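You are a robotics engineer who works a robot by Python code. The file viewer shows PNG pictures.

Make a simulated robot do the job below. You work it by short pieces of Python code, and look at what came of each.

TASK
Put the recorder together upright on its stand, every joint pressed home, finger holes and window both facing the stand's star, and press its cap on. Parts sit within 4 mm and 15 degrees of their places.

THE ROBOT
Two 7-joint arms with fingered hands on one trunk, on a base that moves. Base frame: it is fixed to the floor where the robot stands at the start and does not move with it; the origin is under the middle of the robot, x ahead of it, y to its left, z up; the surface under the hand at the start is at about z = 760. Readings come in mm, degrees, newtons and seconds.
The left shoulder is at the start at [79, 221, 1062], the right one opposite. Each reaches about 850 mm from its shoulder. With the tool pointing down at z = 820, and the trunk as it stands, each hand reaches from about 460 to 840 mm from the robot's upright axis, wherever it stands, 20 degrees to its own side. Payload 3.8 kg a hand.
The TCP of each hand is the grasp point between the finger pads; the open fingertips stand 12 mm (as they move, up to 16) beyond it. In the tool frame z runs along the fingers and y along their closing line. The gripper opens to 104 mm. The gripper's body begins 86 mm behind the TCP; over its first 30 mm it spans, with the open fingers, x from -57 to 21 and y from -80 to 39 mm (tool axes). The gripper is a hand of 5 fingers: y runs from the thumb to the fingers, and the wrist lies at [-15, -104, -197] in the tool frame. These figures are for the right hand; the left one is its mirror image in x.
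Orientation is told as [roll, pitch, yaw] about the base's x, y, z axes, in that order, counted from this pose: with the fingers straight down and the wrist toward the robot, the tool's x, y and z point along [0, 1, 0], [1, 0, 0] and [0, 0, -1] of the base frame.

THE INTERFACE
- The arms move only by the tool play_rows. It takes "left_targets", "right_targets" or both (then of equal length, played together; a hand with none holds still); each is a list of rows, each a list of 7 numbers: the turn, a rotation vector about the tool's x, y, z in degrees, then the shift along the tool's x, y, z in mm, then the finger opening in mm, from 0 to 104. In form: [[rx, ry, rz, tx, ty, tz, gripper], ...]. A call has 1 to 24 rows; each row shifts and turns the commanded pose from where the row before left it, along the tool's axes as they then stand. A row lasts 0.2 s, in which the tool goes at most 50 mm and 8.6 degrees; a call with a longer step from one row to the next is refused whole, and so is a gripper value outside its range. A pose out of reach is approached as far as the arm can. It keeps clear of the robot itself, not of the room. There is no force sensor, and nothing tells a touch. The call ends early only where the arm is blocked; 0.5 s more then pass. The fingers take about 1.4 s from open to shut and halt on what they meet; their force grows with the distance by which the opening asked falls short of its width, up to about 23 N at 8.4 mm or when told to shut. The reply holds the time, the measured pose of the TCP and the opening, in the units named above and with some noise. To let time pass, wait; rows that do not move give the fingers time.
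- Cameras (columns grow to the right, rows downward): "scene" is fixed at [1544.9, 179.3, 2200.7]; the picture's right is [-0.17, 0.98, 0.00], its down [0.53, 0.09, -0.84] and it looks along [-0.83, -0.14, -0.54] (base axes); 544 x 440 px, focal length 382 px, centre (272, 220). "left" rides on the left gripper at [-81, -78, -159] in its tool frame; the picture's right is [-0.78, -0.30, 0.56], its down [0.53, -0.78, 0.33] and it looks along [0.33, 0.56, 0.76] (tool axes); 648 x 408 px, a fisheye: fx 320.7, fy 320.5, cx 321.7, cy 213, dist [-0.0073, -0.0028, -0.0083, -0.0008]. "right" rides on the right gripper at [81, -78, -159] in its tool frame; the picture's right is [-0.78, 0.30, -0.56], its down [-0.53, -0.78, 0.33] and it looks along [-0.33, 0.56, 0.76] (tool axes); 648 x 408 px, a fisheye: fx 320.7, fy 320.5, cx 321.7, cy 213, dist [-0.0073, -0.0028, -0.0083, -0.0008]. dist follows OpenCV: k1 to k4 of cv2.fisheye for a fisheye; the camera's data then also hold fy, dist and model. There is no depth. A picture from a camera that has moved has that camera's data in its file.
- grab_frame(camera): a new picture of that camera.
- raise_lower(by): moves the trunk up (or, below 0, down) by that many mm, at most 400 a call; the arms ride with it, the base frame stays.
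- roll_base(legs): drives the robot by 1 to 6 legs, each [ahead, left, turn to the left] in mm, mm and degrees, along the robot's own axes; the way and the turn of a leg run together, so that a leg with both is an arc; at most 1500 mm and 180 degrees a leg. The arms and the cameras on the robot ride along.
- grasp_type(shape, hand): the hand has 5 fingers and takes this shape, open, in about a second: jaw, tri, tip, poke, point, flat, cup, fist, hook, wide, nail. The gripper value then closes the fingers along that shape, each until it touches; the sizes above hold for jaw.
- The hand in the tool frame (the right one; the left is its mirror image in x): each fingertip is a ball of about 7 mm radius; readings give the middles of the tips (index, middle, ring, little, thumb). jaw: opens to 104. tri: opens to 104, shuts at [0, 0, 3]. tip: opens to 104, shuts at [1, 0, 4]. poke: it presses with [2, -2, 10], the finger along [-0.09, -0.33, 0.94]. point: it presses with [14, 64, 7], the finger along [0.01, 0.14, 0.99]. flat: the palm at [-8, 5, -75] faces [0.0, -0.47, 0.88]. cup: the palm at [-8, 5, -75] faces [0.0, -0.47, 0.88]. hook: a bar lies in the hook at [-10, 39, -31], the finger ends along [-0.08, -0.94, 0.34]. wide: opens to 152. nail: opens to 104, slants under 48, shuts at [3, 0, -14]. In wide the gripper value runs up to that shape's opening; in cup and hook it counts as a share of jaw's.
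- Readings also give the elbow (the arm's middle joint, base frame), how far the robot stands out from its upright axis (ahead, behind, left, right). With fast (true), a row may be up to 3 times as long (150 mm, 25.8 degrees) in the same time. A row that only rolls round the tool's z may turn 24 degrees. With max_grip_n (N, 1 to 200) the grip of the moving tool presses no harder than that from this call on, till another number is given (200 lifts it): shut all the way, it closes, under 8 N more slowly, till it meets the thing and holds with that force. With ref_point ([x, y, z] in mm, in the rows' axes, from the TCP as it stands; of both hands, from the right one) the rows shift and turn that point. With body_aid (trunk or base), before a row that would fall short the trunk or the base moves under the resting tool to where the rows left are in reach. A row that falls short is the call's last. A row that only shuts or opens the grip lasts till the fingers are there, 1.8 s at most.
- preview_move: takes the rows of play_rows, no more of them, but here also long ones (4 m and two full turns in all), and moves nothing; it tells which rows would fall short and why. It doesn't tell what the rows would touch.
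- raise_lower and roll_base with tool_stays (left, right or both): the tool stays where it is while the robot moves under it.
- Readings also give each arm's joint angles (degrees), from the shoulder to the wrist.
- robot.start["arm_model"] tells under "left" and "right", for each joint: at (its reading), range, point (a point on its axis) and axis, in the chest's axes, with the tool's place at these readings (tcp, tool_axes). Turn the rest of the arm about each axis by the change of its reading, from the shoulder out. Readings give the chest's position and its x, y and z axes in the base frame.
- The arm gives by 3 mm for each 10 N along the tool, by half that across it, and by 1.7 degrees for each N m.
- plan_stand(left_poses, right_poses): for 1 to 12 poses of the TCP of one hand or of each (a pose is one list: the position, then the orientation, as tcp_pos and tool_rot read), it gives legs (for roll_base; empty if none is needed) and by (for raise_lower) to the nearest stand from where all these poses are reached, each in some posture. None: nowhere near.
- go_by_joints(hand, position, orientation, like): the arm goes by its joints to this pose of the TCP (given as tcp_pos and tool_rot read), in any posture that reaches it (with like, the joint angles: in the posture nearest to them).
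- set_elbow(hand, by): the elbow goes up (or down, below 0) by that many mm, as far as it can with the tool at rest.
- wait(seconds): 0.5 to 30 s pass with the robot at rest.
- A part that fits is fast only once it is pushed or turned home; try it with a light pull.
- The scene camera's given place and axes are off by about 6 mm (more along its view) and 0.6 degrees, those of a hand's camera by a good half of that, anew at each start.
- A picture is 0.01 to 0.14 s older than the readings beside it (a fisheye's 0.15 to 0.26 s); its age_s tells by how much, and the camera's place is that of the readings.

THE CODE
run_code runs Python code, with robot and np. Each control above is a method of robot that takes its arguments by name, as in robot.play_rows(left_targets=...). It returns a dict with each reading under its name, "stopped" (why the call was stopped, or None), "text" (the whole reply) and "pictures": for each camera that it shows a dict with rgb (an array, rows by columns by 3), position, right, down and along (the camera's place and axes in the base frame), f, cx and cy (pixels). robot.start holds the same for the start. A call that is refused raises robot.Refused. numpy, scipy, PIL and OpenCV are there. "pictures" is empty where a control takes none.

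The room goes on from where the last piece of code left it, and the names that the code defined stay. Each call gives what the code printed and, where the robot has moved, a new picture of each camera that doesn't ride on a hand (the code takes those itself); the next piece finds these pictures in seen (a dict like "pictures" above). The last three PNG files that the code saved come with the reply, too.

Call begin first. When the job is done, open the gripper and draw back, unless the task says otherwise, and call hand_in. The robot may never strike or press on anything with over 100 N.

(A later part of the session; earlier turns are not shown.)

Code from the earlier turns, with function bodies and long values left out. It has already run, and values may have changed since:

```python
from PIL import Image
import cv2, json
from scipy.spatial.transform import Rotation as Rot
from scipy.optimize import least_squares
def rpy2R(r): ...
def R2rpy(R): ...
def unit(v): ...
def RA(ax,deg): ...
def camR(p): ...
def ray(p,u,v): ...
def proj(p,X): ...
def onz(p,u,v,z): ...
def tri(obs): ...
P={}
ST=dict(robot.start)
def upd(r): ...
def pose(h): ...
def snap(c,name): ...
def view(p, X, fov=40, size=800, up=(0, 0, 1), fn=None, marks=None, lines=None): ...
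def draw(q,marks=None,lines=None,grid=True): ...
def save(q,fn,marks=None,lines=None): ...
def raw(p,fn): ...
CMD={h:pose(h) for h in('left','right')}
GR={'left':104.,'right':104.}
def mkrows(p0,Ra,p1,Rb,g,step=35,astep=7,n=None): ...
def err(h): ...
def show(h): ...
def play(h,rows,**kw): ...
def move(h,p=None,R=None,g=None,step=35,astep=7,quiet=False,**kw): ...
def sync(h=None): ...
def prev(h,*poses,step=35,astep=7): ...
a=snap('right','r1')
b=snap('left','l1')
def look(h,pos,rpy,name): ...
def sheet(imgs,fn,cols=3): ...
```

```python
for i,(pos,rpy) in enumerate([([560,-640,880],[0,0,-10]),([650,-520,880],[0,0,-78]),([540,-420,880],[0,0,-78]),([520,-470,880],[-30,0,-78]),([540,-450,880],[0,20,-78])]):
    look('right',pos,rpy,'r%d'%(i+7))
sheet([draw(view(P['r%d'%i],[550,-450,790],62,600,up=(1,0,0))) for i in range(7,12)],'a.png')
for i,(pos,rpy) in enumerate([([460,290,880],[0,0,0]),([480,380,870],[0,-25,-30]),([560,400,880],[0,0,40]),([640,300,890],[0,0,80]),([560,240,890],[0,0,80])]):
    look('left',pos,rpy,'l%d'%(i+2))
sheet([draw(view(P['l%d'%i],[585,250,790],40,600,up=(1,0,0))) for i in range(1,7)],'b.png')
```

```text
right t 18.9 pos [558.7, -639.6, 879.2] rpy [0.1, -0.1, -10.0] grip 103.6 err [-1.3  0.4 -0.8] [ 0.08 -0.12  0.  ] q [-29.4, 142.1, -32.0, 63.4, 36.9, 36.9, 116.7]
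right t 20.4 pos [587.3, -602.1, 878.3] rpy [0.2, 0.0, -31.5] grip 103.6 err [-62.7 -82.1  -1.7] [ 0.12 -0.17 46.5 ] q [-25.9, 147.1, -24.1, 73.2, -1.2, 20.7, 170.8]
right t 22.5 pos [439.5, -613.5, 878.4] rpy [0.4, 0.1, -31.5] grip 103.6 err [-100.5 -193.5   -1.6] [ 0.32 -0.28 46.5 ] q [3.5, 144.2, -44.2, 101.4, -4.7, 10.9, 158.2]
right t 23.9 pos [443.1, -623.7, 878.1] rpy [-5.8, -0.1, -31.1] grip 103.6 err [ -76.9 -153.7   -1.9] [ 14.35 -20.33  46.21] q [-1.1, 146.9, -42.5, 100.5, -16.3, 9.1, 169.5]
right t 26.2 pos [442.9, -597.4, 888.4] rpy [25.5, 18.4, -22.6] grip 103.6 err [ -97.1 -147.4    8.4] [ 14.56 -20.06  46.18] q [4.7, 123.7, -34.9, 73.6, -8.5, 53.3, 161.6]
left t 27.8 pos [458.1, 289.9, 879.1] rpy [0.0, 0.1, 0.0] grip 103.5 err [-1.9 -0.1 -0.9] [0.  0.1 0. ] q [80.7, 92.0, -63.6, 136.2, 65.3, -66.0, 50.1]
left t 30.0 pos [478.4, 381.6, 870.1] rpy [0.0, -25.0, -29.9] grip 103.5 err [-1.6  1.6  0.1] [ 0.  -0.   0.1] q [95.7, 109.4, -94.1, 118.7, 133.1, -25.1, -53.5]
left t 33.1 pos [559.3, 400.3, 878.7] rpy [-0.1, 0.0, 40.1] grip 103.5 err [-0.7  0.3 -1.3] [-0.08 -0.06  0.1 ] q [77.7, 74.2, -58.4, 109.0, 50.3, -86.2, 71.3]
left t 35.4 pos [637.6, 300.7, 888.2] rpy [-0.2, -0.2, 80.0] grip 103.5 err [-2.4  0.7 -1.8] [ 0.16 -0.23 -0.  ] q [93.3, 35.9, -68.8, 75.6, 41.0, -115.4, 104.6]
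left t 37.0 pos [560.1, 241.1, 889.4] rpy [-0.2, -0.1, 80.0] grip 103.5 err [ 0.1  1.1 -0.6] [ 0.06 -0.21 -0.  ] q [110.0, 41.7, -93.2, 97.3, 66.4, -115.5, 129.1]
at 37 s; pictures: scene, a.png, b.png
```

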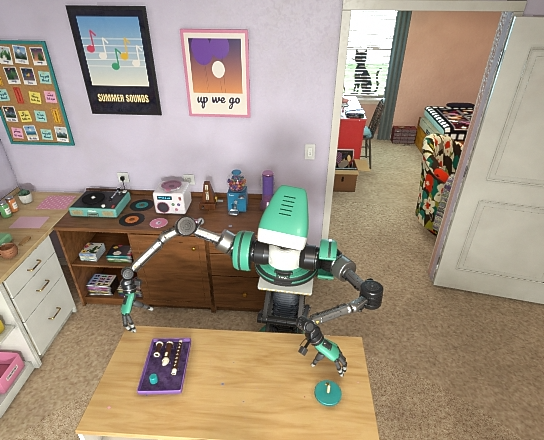

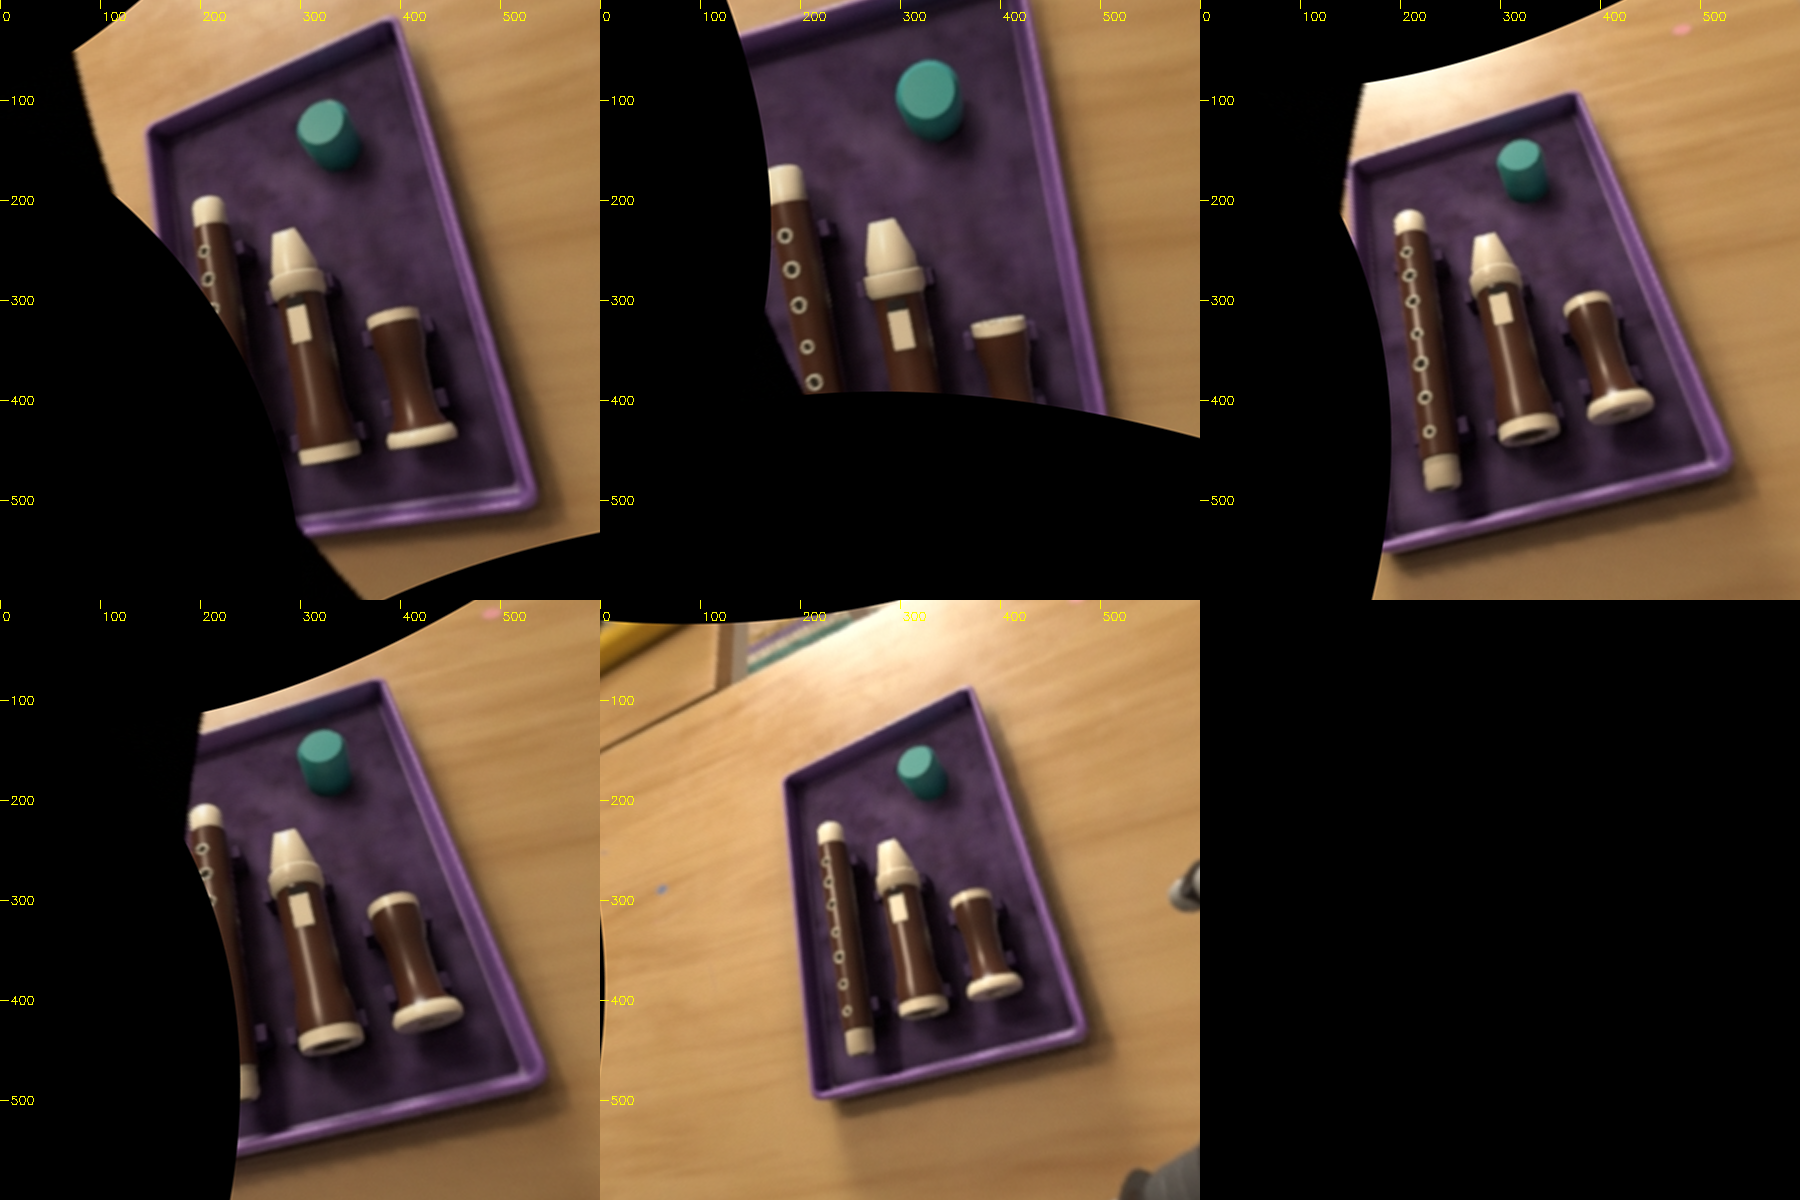

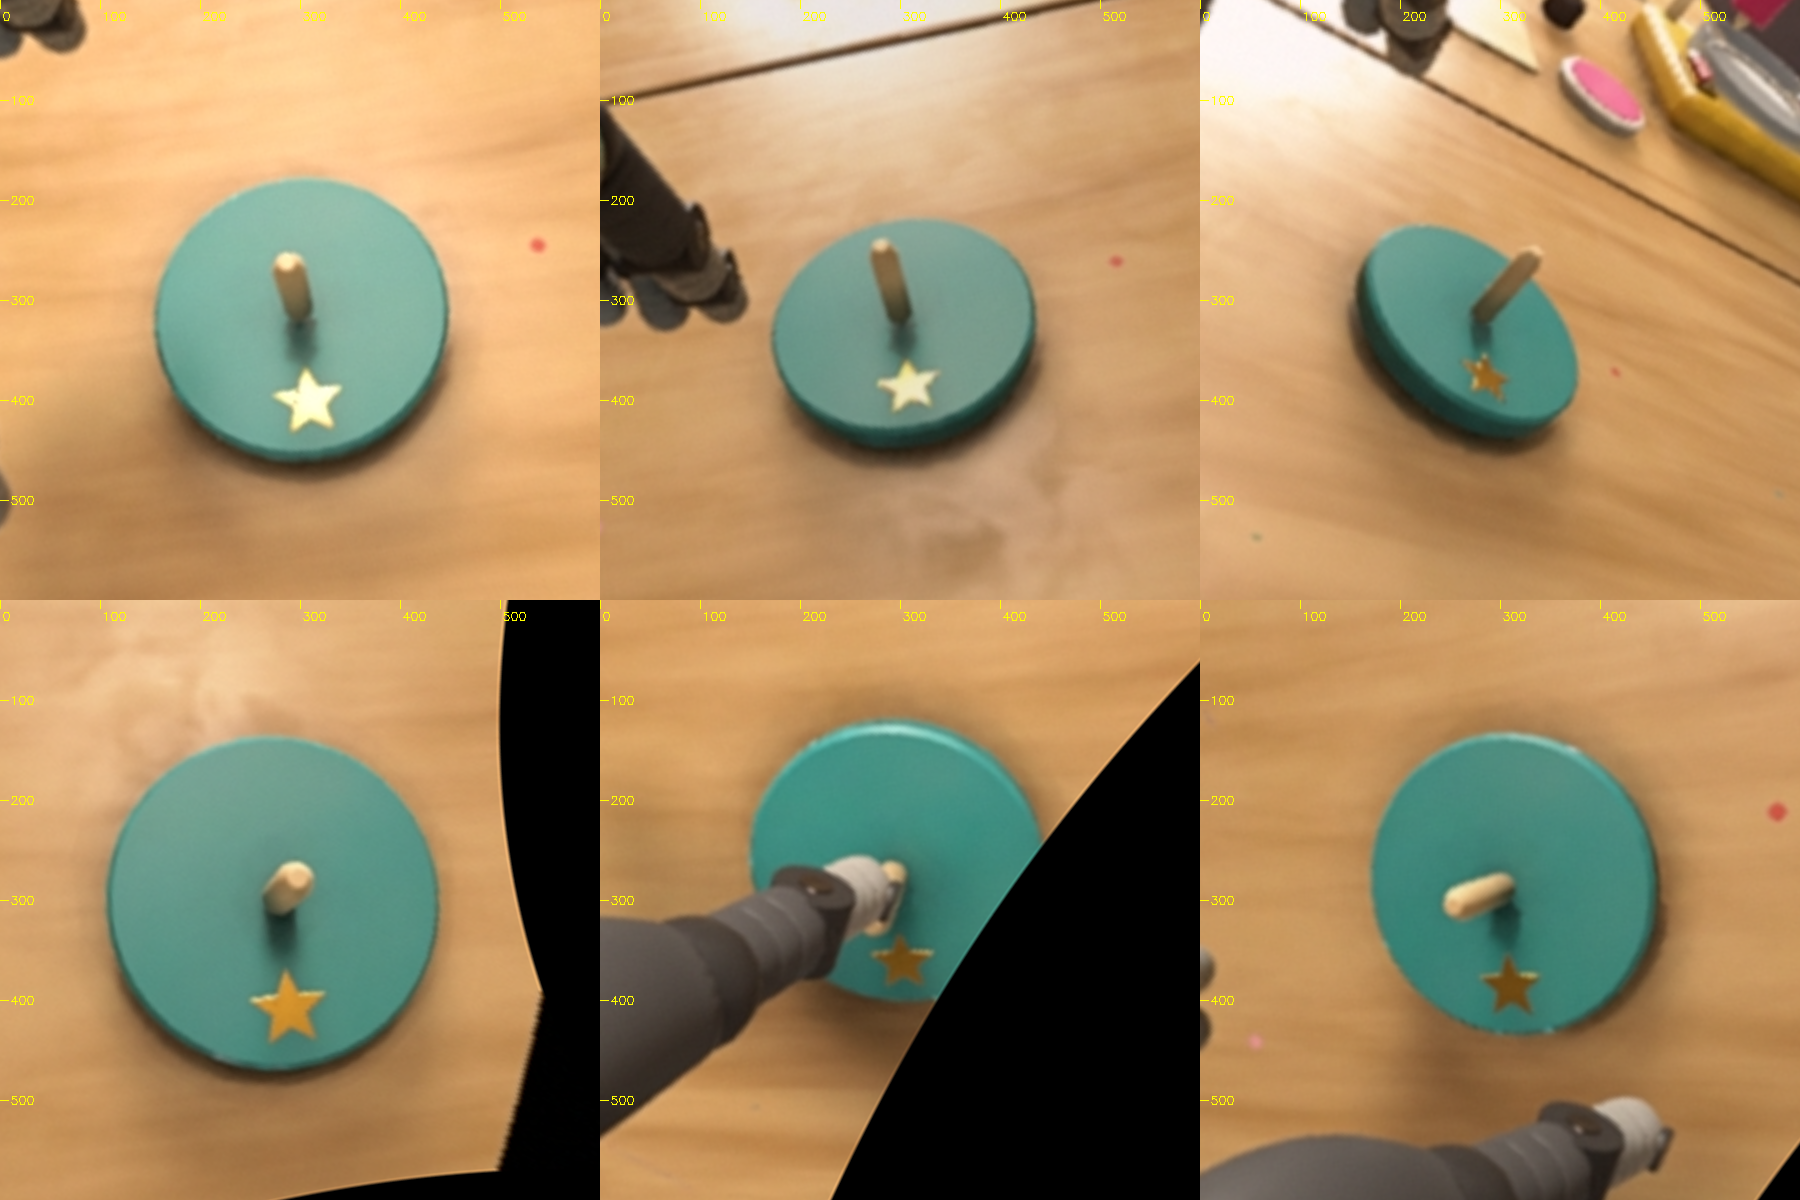

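```python
class Short(Exception): pass
def move(h,p=None,R=None,g=None,step=35,astep=7,quiet=False,tol=8,check=True,**kw):
    p0,Ra=CMD[h]
    p=p0 if p is None else np.array(p,float); R=Ra if R is None else R
    if g is not None: GR[h]=float(g)
    rows=mkrows(p0,Ra,p,R,GR[h],step,astep)
    if check and (np.linalg.norm(p-p0)>15 or np.abs(R-Ra).max()>0.05):
        t=robot.preview_move(**{h+'_targets':rows if len(rows)<=24 else mkrows(p0,Ra,p,R,GR[h],n=24)})['text']
        if not t.startswith('every row is in reach'): print(t); raise Short('preview')
    for i in range(0,len(rows),24):
        r=upd(robot.play_rows(**{h+'_targets':rows[i:i+24]},**kw))
        extra=r['text'].split('time_s')[0].strip()
        if extra: print('MSG',extra)
        if r['stopped'] or 'short' in extra:
            print('STOPPED',r['stopped']); sync(h); show(h); raise Short('stopped')
    CMD[h]=(p.copy(),R.copy())
    if not quiet: show(h)
    e=err(h)
    if np.linalg.norm(e[0])>tol or np.linalg.norm(e[1])>5:
        show(h); raise Short('far from aim')
    return r
sync('right')
# --- features
def blob(p,X,rad=5.,dark=True,res=0.25):
    # centroid of a small spot, found in a virtual view
    d=np.linalg.norm(X-p['position']); n=int(2*rad/res)
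    q=view(p,X,np.degrees(2*np.arctan(rad/d)),n,up=(1,0,0)); return q
obsR={}
def vq(n): return view(P[n],[550,-450,790],62,600,up=(1,0,0))
man={'r1':[(201,237),(205,264),(210,295),(215,333),(220,368),(225,407),(231,446)],
'r2':[(191,239),(197,270),(202,305),(209,347),(215,384),(221,424),(227,464)],
'r3':[(215,250),(218,272),(222,298),(226,329),(230,358),(235,390),(239,423)],
'r4':[(192,222),(197,254),(203,289),(210,332),(215,370),(222,411),(228,452)],
'r5':[(188,217),(194,253),(201,291),(210,335),(217,374),(225,414),(232,453)],
'r6':[(185,204),(190,242),(196,283),(203,333)],
'r7':[(205,251),(208,279)],
'r8':[(185,236),(192,269),(199,305),(207,346)],
'r9':[(206,252),(209,274),(213,301),(217,333),(220,363),(225,397),(229,431)],
'r11':[None,(228,282),(231,305),(236,332),(239,357),(243,384),(247,411)]}
def q2raw(p,q,u,v): return proj(p,p['position']+100*ray(q,u,v))
for n,L in man.items():
    q=vq(n); g=cv2.GaussianBlur(q['rgb'][...,1].astype(np.float32),(0,0),0.8)
    for k,uv in enumerate(L):
        if uv is None: continue
        obsR.setdefault('h%d'%k,[]).append((n,*q2raw(P[n],q,*uv)))
for k,o in obsR.items():
    print(k,*tri([(P[n],u,v) for n,u,v in o]))
```

```text
h0 [ 583.68 -394.32  799.18] [array([ 0.8, -1.9]), array([ 2.8, -1.5]), array([-2. , -0.4]), array([1., 2.]), array([2.9, 6.5]), array([1.9, 1.4]), array([ 1.1, -2.8]), array([ 1.3, -2.1]), array([0.7, 1.3])]
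h1 [ 566.92 -397.77  799.91] [array([ 0.8, -2.2]), array([ 2.7, -2.5]), array([-1.9, -0.8]), array([1.2, 1.7]), array([3. , 5.7]), array([2.4, 0.4]), array([ 1.4, -3.1]), array([ 0.9, -1.8]), array([0.5, 1.5]), array([0.4, 1.8])]
h2 [ 549.37 -401.28  799.13] [array([ 0.6, -2.7]), array([ 3.4, -2.4]), array([-1.8, -1.6]), array([1. , 1.8]), array([3.1, 5.3]), array([2.3, 0.3]), array([ 1. , -2.5]), array([0.5, 0.9]), array([0.9, 1.4])]
h3 [ 528.68 -405.44  798.49] [array([ 0.8, -2.7]), array([ 3.6, -2.8]), array([-1.6, -1.5]), array([0.8, 1.5]), array([3.3, 5.4]), array([2.3, 0. ]), array([ 1.3, -2.4]), array([0.7, 1.4]), array([0.3, 1.6])]
h4 [ 510.95 -409.12  797.6 ] [array([ 1., -3.]), array([ 3.8, -2.7]), array([-1.3, -1.7]), array([1.6, 1.2]), array([3.2, 4.5]), array([1.6, 1.6]), array([1.1, 1.4])]
h5 [ 492.15 -412.91  796.92] [array([ 1.3, -3.2]), array([ 3.8, -2.2]), array([-1.5, -1.8]), array([1.3, 1.3]), array([3.4, 4.5]), array([1.5, 1.5]), array([1.3, 1.5])]
h6 [ 474.07 -416.42  796.77] [array([ 0.9, -3.5]), array([ 3.7, -2.2]), array([-1.3, -2. ]), array([1.4, 1. ]), array([3.5, 4.2]), array([1.7, 1.9]), array([1.1, 1.6])]
at 37 s; pictures: none, as the robot has not moved
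```

```python
from scipy.sparse import lil_matrix
def rays(p,uv):
    x=(uv[:,0]-p['cx'])/p['f']; y=(uv[:,1]-p['cy'])/p['fy']; td=np.hypot(x,y)+1e-9; k=p['dist']; t=td.copy()
    for _ in range(20): t=td/(1+k[0]*t**2+k[1]*t**4+k[2]*t**6+k[3]*t**8)
    return np.stack([np.sin(t)*x/td,np.sin(t)*y/td,np.cos(t)],1)@camR(p).T
def handmask(c):
    ims=np.array([P[n]['rgb'].astype(np.float32).mean(-1) for n in P if n[0]==c[0] and n[1:].isdigit()])
    m=np.zeros((408,648),np.uint8)
    poly=np.array([(315,175),(410,135),(490,150),(560,245),(648,245),(648,408),(255,408),(255,345),(320,300),(345,245),(315,200)])
    if c=='left': poly[:,0]=645-poly[:,0]
    cv2.fillPoly(m,[poly.astype(np.int32)],1)
    yy,xx=np.mgrid[:408,:648]
    m[np.hypot(xx-321.7,yy-213)>325]=1
    return (1-m).astype(np.uint8)*255
def tracks(c,names):
    sift=cv2.SIFT_create(contrastThreshold=0.008); mk=cv2.resize(handmask(c),None,fx=2,fy=2,interpolation=cv2.INTER_NEAREST)
    F={}
    for n in names:
        g=cv2.resize(cv2.cvtColor(P[n]['rgb'],cv2.COLOR_RGB2GRAY),None,fx=2,fy=2,interpolation=cv2.INTER_CUBIC)
        k,d=sift.detectAndCompute(g,mk); k2=[i for i,x in enumerate(k) if x.size>4]
        uv=(np.array([k[i].pt for i in k2])-0.25+0.5)/2-0.5; F[n]=(uv,d[k2],rays(P[n],uv))
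    par={}
    def find(a):
        while par.setdefault(a,a)!=a: a=par[a]
        return a
    bf=cv2.BFMatcher()
    for i,a in enumerate(names):
        for b in names[i+1:]:
            for m,m2 in bf.knnMatch(F[a][1],F[b][1],k=2):
                if m.distance<0.72*m2.distance:
                    da=F[a][2][m.queryIdx];db=F[b][2][m.trainIdx];B=P[b]['position']-P[a]['position']
                    nrm=np.cross(unit(B),da)
                    if abs(nrm@db)/max(np.linalg.norm(nrm),1e-6)<0.05+6/np.linalg.norm(B):
                        par[find((a,m.queryIdx))]=find((b,m.trainIdx))
    T={}
    for x in list(par): T.setdefault(find(x),[]).append(x)
    out=[]
    for t in T.values():
        if len({a for a,_ in t})<len(t) or len(t)<3: continue
        o=[(a,*F[a][0][i]) for a,i in t]
        X,e=tri([(P[n],u,v) for n,u,v in o])
        if np.abs(e).max()<12 and np.linalg.norm(X-P[o[0][0]]['position'])<4000: out.append(o)
    return out
rn=['r%d'%i for i in range(12)]; ln=['l%d'%i for i in range(1,7)]
TR=tracks('right',rn); TL=tracks('left',ln)
print(len(TR),len(TL))
def adj(p,x,e=None):
    q=dict(p); C=camR(p); q['position']=p['position']+C@x[:3]; C=C@Rot.from_rotvec(np.radians(x[3:6])).as_matrix()
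    if e is not None: q['position']=q['position']+e[:3]; C=Rot.from_rotvec(np.radians(e[3:6])).as_matrix()@C
    q['right'],q['down'],q['along']=C.T; return q
def BA(T,names,sp=0.5,sr=0.12):
    X0=np.array([tri([(P[n],u,v) for n,u,v in o])[0] for o in T]); N=len(names)
    by={n:([],[]) for n in names}
    for i,o in enumerate(T):
        for n,u,v in o: by[n][0].append(i);by[n][1].append((u,v))
    def f(z):
        X=z[6+6*N:].reshape(-1,3);r=[]
        for j,n in enumerate(names):
            if by[n][0]: r.append(((proj(adj(P[n],z[:6],z[6+6*j:12+6*j]),X[by[n][0]])-by[n][1])/0.5).ravel())
        r=np.concatenate(r); r=r/ (1+(r/2.5)**2)**0.25
        return np.concatenate([r,z[:6]/[3,3,3,.5,.5,.5],(z[6:6+6*N].reshape(-1,6)/[sp,sp,sp,sr,sr,sr]).ravel()])
    z=np.r_[np.zeros(6+6*N),X0.ravel()]; m=len(f(z)); S=lil_matrix((m,len(z)),dtype=int);k=0
    for j,n in enumerate(names):
        for i in by[n][0]:
            S[k:k+2,:6]=1;S[k:k+2,6+6*j:12+6*j]=1;S[k:k+2,6+6*N+3*i:9+6*N+3*i]=1;k+=2
    for i in range(6+6*N): S[k+i,i]=1
    s=least_squares(f,z,jac_sparsity=S,x_scale='jac',max_nfev=60)
    print('mount',s.x[:6],'med res px',np.median(np.abs(s.fun[:k]))*0.5,'n',[len(by[n][0]) for n in names]); print(s.x[6:6+6*N].reshape(-1,6))
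    return s.x[:6],dict(zip(names,s.x[6:6+6*N].reshape(-1,6))),s.x[6+6*N:].reshape(-1,3)
mR,eR,XR=BA(list(obsR.values())+TR,rn); print(XR[:7])
```

```text
862 32
mount [ 2.37  1.81  6.42 -0.04 -0.15  0.1 ] med res px 0.12552855961966564 n [279, 342, 140, 277, 334, 69, 277, 352, 383, 412, 368, 179]
[[-0.11 -0.06 -0.   -0.03  0.05 -0.02]
 [ 0.45  0.47  0.2   0.02 -0.06 -0.05]
 [-0.62 -0.85 -0.04 -0.03 -0.01  0.07]
 [ 0.63  0.23 -0.09  0.04  0.05 -0.01]
 [-0.42 -0.48 -0.15  0.01 -0.03  0.03]
 [-0.15 -0.1   0.44  0.08  0.03  0.06]
 [-0.24 -0.49 -0.33  0.01  0.07 -0.06]
 [ 1.04  0.61  0.56  0.01  0.03  0.06]
 [ 1.04  0.23 -0.73 -0.05 -0.04  0.07]
 [-0.48  0.17  0.29 -0.02 -0.04 -0.07]
 [-0.48  0.35 -0.02  0.07 -0.08 -0.02]
 [-0.65 -0.09 -0.13 -0.06 -0.01 -0.07]]
[[ 583.44 -399.29  797.81]
 [ 566.76 -402.6   797.96]
 [ 549.05 -406.11  797.58]
 [ 528.56 -410.23  797.04]
 [ 510.79 -413.61  796.73]
 [ 492.27 -417.3   795.88]
 [ 474.44 -420.76  795.79]]
at 37 s; pictures: none, as the robot has not moved
```

```python
m=(XR[:,0]>400)&(XR[:,0]<800)&(XR[:,1]>-700)&(XR[:,1]<300)&(XR[:,2]>740)&(XR[:,2]<810)
print(np.histogram(XR[m,2],np.arange(750,812,2)))
for i,(pos,rpy) in enumerate([([560,260,890],[0,0,40]),([520,250,890],[0,-20,10]),([520,250,890],[-25,-20,10]),([500,260,890],[0,-40,0]),([560,380,890],[0,-40,-20]),([600,420,890],[0,-30,-60]),([560,380,890],[20,-20,-20])]):
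    try: look('left',pos,rpy,'l%d'%(i+7))
    except Short as e: print('skip',i,e)
ln=[n for n in P if n[0]=='l']
sheet([draw(view(P[n],[585,250,790],40,500,up=(1,0,0))) for n in ln[6:]],'b.png',4)
TL=tracks('left',ln);print(len(TL))
mL,eL,XL=BA(TL,ln)
```

```text
(array([ 0,  0,  3,  8,  8, 13, 16, 19,  4,  4,  2,  4,  4,  1,  5,  5,  5,  5,  5,  8,  7,  8,  7,  8,  6,  0,  0,  1,  1,  0]), array([750, 752, 754, 756, 758, 760, 762, 764, 766, 768, 770, 772, 774, 776, 778, 780, 782, 784, 786, 788, 790, 792, 794, 796, 798, 800, 802, 804, 806, 808,
       810]))
left t 39.0 pos [559.4, 260.1, 887.9] rpy [0.1, -0.2, 39.8] grip 103.5 err [-0.6  0.1 -2.1] [ 0.21 -0.09 -0.2 ] q [119.7, 58.2, -102.7, 113.7, 60.5, -90.6, 95.1]
left t 41.2 pos [519.4, 251.0, 888.7] rpy [0.2, -20.3, 9.9] grip 103.5 err [-0.6  1.  -1.3] [ 0.24 -0.26 -0.03] q [117.6, 79.3, -108.5, 139.1, 30.7, -70.0, 83.2]
left t 42.9 pos [519.1, 251.1, 888.4] rpy [-24.7, -19.8, 10.2] grip 103.5 err [-0.9  1.1 -1.6] [0.24 0.25 0.3 ] q [113.7, 94.7, -108.5, 136.3, 35.2, -36.4, 83.4]
left hand would fall short: row 4, 5 (row 4: joint 4 at its end (1 is at the shoulder); short by 4.0 mm and 4.0 degrees; the last pose is in reach with the trunk moved by 50.0 mm; with body_aid the robot looks for a place from which the rows are in reach)
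left fingertips at the last pose, as now bent (base frame): [[545.0, 255.0, 925.0], [546.0, 272.0, 924.0], [545.0, 289.0, 928.0], [530.0, 304.0, 941.0], [455.0, 261.0, 850.0]]
skip 3 preview
left t 44.9 pos [558.6, 381.9, 891.1] rpy [0.0, -40.0, -20.0] grip 103.5 err [-1.4  1.9  1.1] [0. 0. 0.] q [75.4, 100.6, -79.2, 113.9, 39.2, 7.5, 46.7]
left t 47.7 pos [599.3, 421.0, 889.9] rpy [0.1, -30.1, -59.7] grip 103.6 err [-0.7  1.  -0.1] [-0.04 -0.13  0.35] q [67.6, 64.5, -40.2, 56.3, -45.7, 78.4, 99.8]
left t 50.9 pos [558.5, 380.9, 890.8] rpy [20.1, -20.1, -20.0] grip 103.6 err [-1.5  0.9  0.8] [ 0.05 -0.13  0.03] q [-0.4, 141.7, -18.1, 122.7, -25.7, -21.6, 140.2]
320
mount [ 0.73 -0.   -0.03 -0.25 -0.01  0.2 ] med res px 0.161404465645474 n [137, 150, 112, 41, 28, 26, 46, 140, 189, 99, 56, 64]
[[ 0.95  0.77 -0.82 -0.06 -0.06  0.04]
 [-0.85 -0.2   0.67 -0.02  0.04  0.05]
 [ 0.37  0.19 -0.58 -0.08 -0.08  0.09]
 [ 0.19 -1.34  0.22 -0.09 -0.04  0.02]
 [-0.18  0.6  -0.3  -0.08  0.06 -0.07]
 [ 0.01 -0.12  0.07  0.   -0.01 -0.12]
 [ 0.24 -0.13 -0.8  -0.06 -0.02 -0.21]
 [-0.69  0.72 -0.33 -0.01  0.01  0.12]
 [ 0.16 -0.82  0.07  0.03 -0.02  0.03]
 [-0.28  0.66  0.87 -0.06  0.01 -0.01]
 [-0.12  0.27  0.53  0.1  -0.11  0.1 ]
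 [ 0.2  -0.6   0.41 -0.01 -0.01  0.02]]
at 51 s; pictures: scene, b.png
```

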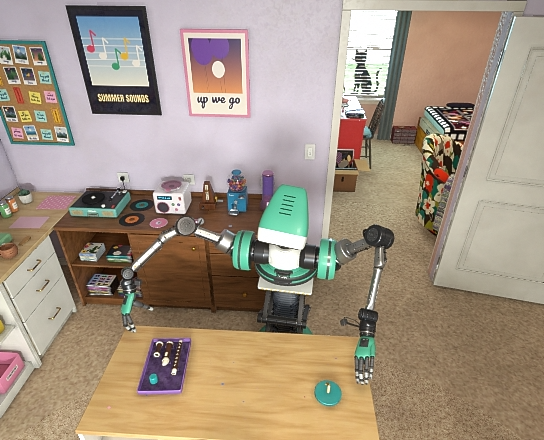

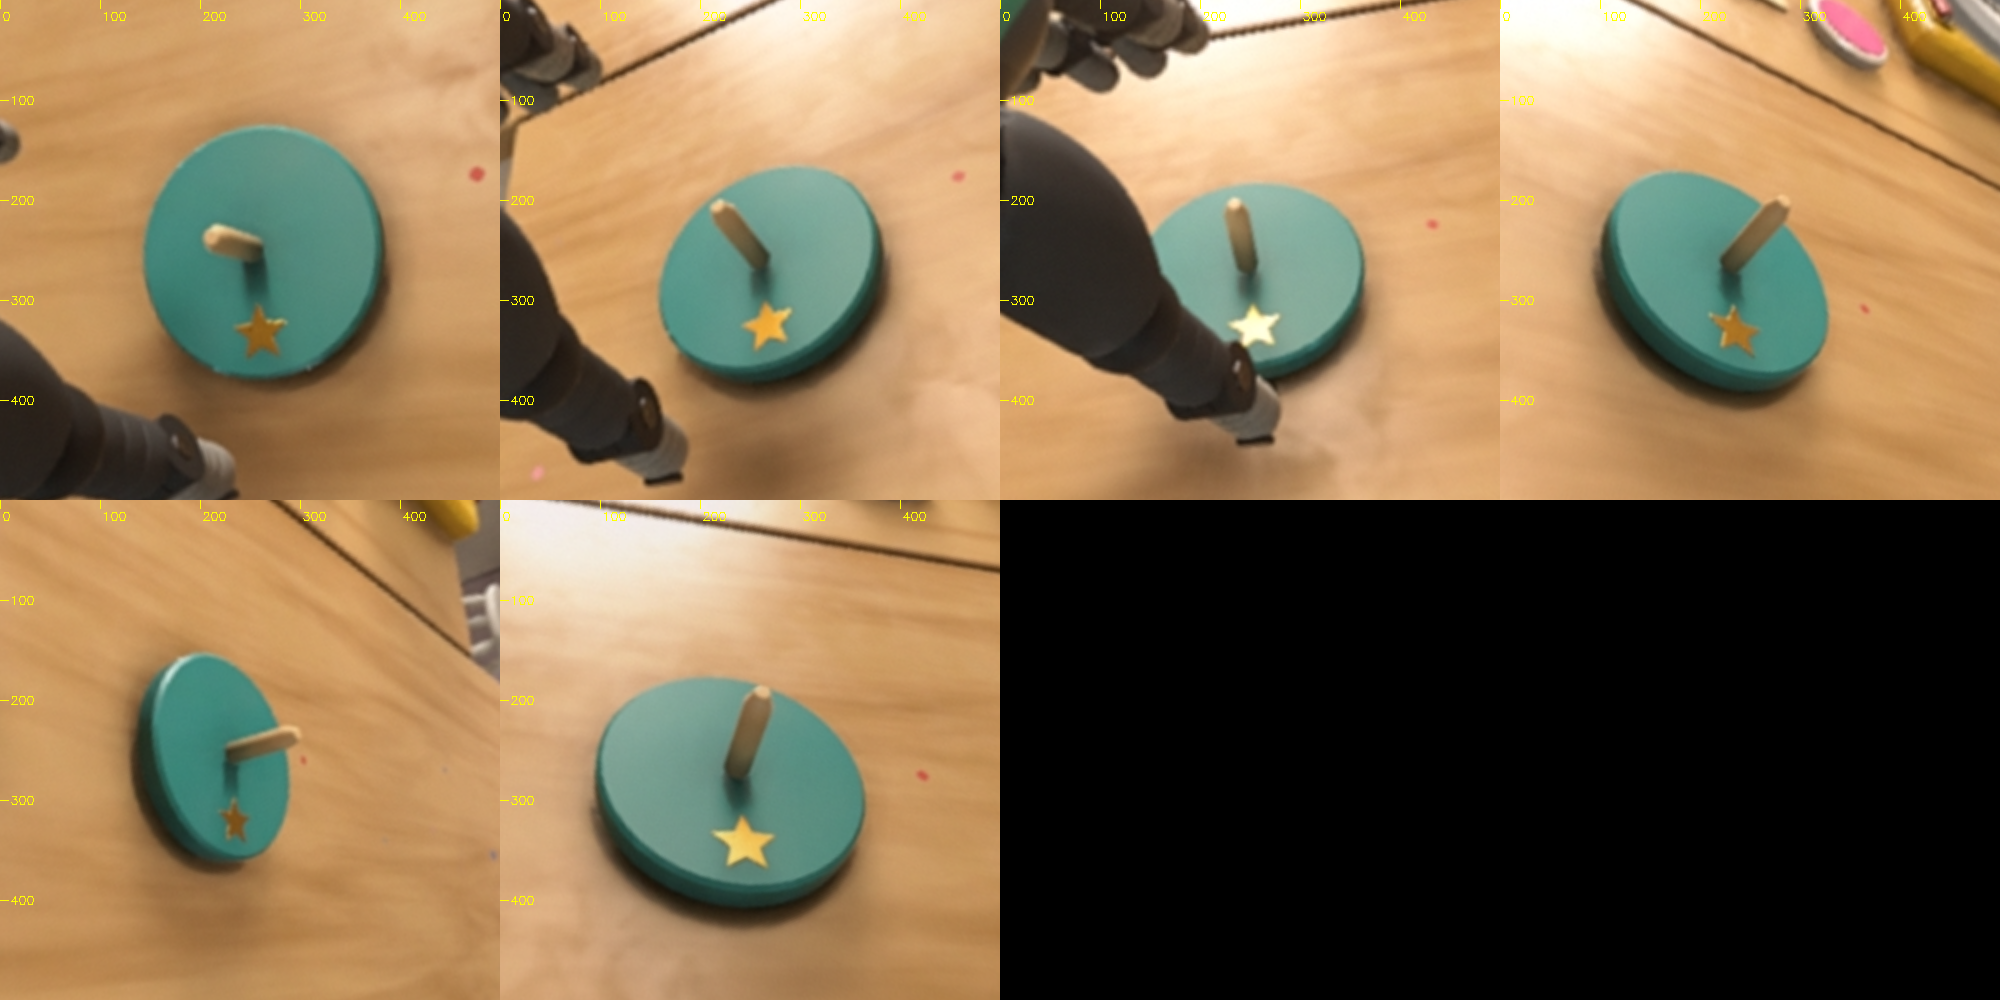

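```python
obsL={}
manL={ 'l1':(600,(307,402),(538,245),(288,263)),'l2':(600,(308,386),(516,261),(281,245)),'l3':(600,(285,378),(415,372),(335,251)),'l4':(600,(288,1008-600),None,(296,279)),
'l5':(600,(302,362),None,None),'l6':(600,(309,388),(577,211),(254,305)),'l7':(500,(260,333),(477,174),(213,238)),'l8':(500,(267,326),(458,176),(220,206)),
'l9':(500,(254,326),(432,224),(234,204)),'l11':(500,(234,331),(365,309),(283,202)),'l12':(500,(235,321),(303,260),(296,235)),'l13':(500,(243,343),(422,275),(262,192))}
for n,(sz,*L) in manL.items():
    q=view(P[n],[585,250,790],40,sz,up=(1,0,0))
    for k,uv in zip(['star','dot','peg'],L):
        if uv is not None: obsL.setdefault(k,[]).append((n,*q2raw(P[n],q,*uv)))
mL,eL,XL=BA(list(obsL.values())*3+TL,ln); print(XL[:3])
MNT={'left':mL,'right':mR}
C={}
for n in rn: C[n]=adj(P[n],mR,eR[n])
for n in ln: C[n]=adj(P[n],mL,eL[n])
for k,o in obsL.items(): print(k,*tri([(C[n],u,v) for n,u,v in o]))
def ortho(p,c,ex,ey,w,h,res=0.2):
    ex=np.array(ex,float);ey=np.array(ey,float)
    uu,vv=np.meshgrid(np.arange(w),np.arange(h))
    X=np.array(c,float)+((uu-w/2)*res)[...,None]*ex+((vv-h/2)*res)[...,None]*ey
    m=proj(p,X).astype(np.float32); return cv2.remap(p['rgb'],m[...,0],m[...,1],cv2.INTER_CUBIC)
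def circ(c,ax,r,n=48):
    ax=unit(ax);a=unit(np.cross(ax,[0.3,0.5,0.81] ));b=np.cross(ax,a);t=np.linspace(0,2*np.pi,n+1)[:,None]
    return np.array(c,float)+r*(np.cos(t)*a+np.sin(t)*b)
pg=XL[2]; zs=XL[0][2]
L=[circ([pg[0],pg[1],zs],[0,0,1],54),circ([pg[0],pg[1],zs],[0,0,1],4.5),circ([pg[0],pg[1],pg[2]-4],[0,0,1],4.5),circ([pg[0],pg[1],760],[0,0,1],55)]
sheet([draw(view(C[n],[pg[0],pg[1],785],30,600,up=(1,0,0)),lines=L) for n in ['l1','l3','l4','l8','l12','l13']],'b.png',3)
```

```text
mount [ 0.53  0.24 -0.44 -0.29  0.    0.2 ] med res px 0.16567653428812804 n [146, 159, 121, 47, 31, 35, 55, 149, 198, 108, 65, 73]
[[ 0.86  0.89 -1.04 -0.06 -0.04  0.04]
 [-0.98 -0.14  0.46 -0.02  0.06  0.05]
 [ 0.45 -0.22 -0.44 -0.08 -0.07  0.07]
 [ 0.33 -1.06  0.4  -0.07  0.01  0.02]
 [-0.14  0.43  0.14 -0.06  0.07 -0.01]
 [-0.29 -0.38 -0.06  0.05 -0.05 -0.09]
 [ 0.7  -0.   -0.68 -0.05  0.03 -0.2 ]
 [-0.8   1.02 -0.25 -0.    0.02  0.12]
 [ 0.02 -0.75  0.04  0.02 -0.02  0.04]
 [-0.08  0.29  0.89 -0.05  0.   -0.04]
 [-0.26  0.61  0.32  0.07 -0.09  0.05]
 [ 0.22 -0.68  0.2  -0.   -0.01 -0.01]]
[[550.44 249.62 775.87]
 [614.09 161.26 760.45]
 [586.26 252.79 816.9 ]]
star [550.4  249.63 775.95] [array([ 0.2, -0.1]), array([-0. ,  0.1]), array([-0.5, -0.3]), array([-0.4,  0.4]), array([-0.1,  0.4]), array([ 0.7, -0. ]), array([-0. ,  0.2]), array([-0.1, -0.3]), array([-0.1,  0.6]), array([-0.1, -0.2]), array([0.4, 0.4]), array([-0.3, -0.2])]
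dot [614.06 161.24 760.45] [array([0. , 0.4]), array([0., 0.]), array([-0. , -0.2]), array([-0.1,  0.4]), array([ 0.2, -0.2]), array([0.1, 0. ]), array([ 0.1, -0.1]), array([-0.4,  0.4]), array([ 0.1, -0. ]), array([-0.1, -0. ])]
peg [586.28 252.78 816.88] [array([-0.4,  0.1]), array([0.2, 0.2]), array([ 0.5, -0.2]), array([ 0.4, -0.5]), array([-0.1,  0.2]), array([-0.3, -0.5]), array([-0.7,  0.3]), array([0.1, 0.2]), array([ 0.4, -0.2]), array([-0.4,  0. ]), array([0.3, 0.1])]
at 51 s; pictures: b.png
```

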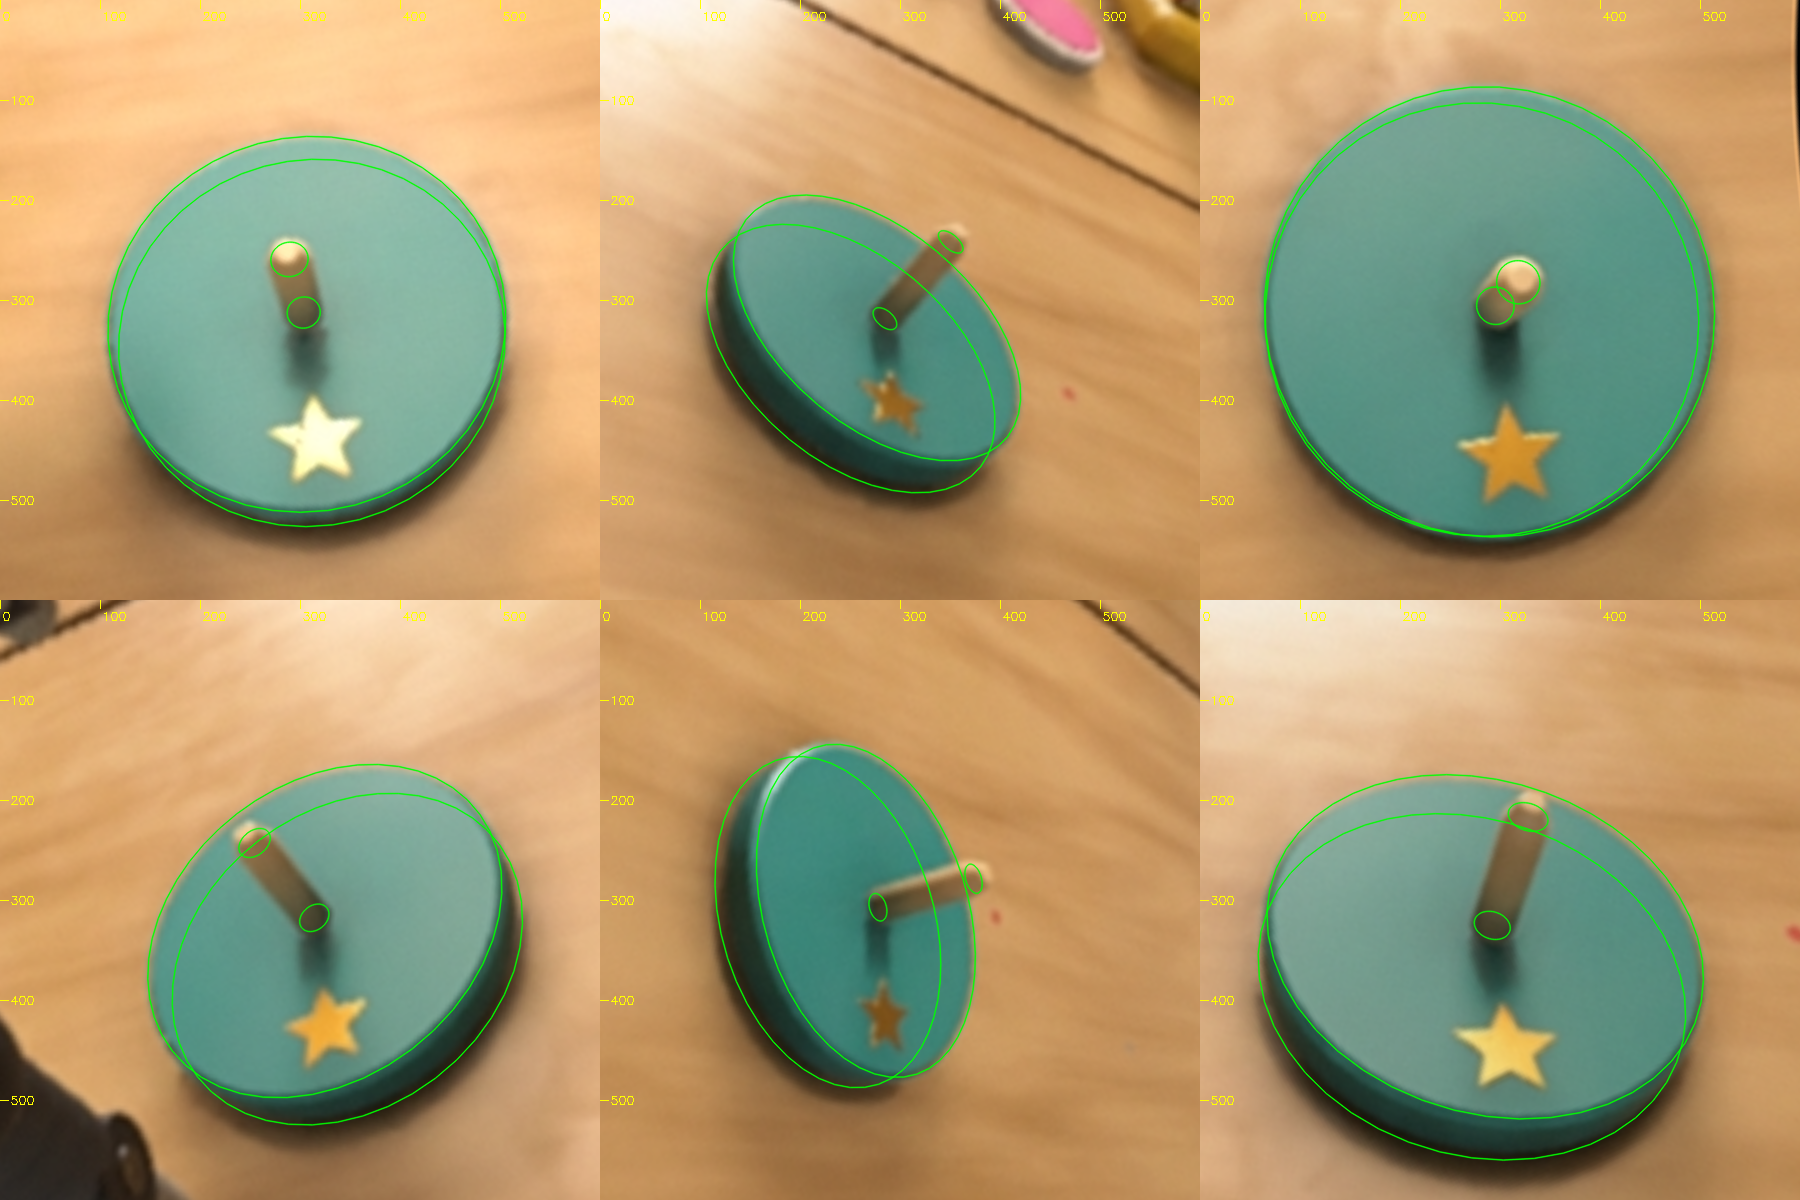

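```python
STAND=np.array([586.3,252.8,775.]); STAR_ANG=185.1
ang=11.14; U=np.array([np.cos(np.radians(ang)),np.sin(np.radians(ang)),0]); V=np.array([-U[1],U[0],0]); Z=np.array([0,0,1.])
O=np.array([474.44,-420.76,785.5])
def gridimg(img,res,step=10,x0=0,y0=0):
    img=np.ascontiguousarray(img);h,w=img.shape[:2]
    for t in np.arange(np.ceil(x0/step)*step,x0+w*res,step):
        u=int(round((t-x0)/res));cv2.line(img,(u,0),(u,10),(255,255,0),1);cv2.putText(img,'%d'%t,(u-8,22),0,0.4,(255,255,0),1)
        for s_ in np.arange(np.ceil(y0/step)*step,y0+h*res,step): cv2.circle(img,(u,int(round((s_-y0)/res))),1,(0,255,255),-1)
    for t in np.arange(np.ceil(y0/step)*step,y0+h*res,step):
        v=int(round((t-y0)/res));cv2.line(img,(0,v),(10,v),(255,255,0),1);cv2.putText(img,'%d'%t,(12,v+4),0,0.4,(255,255,0),1)
    return img
for n,fn in [('r5','a.png'),('r2','b.png')]:
    print(n,(C[n]['position']-O)@np.array([U,-V,Z]).T)
    img=ortho(C[n],O+80*U-50*V,U,-V,1700,1000,0.16)
    img=(255*(img/255.)**0.75).astype(np.uint8)
    Image.fromarray(gridimg(img,0.16,10,80-850*0.16,50-500*0.16)).save(fn)
```

```text
r5 [ 51.46  18.99 246.18]
r2 [ 12.14  52.66 247.67]
at 51 s; pictures: a.png, b.png
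```

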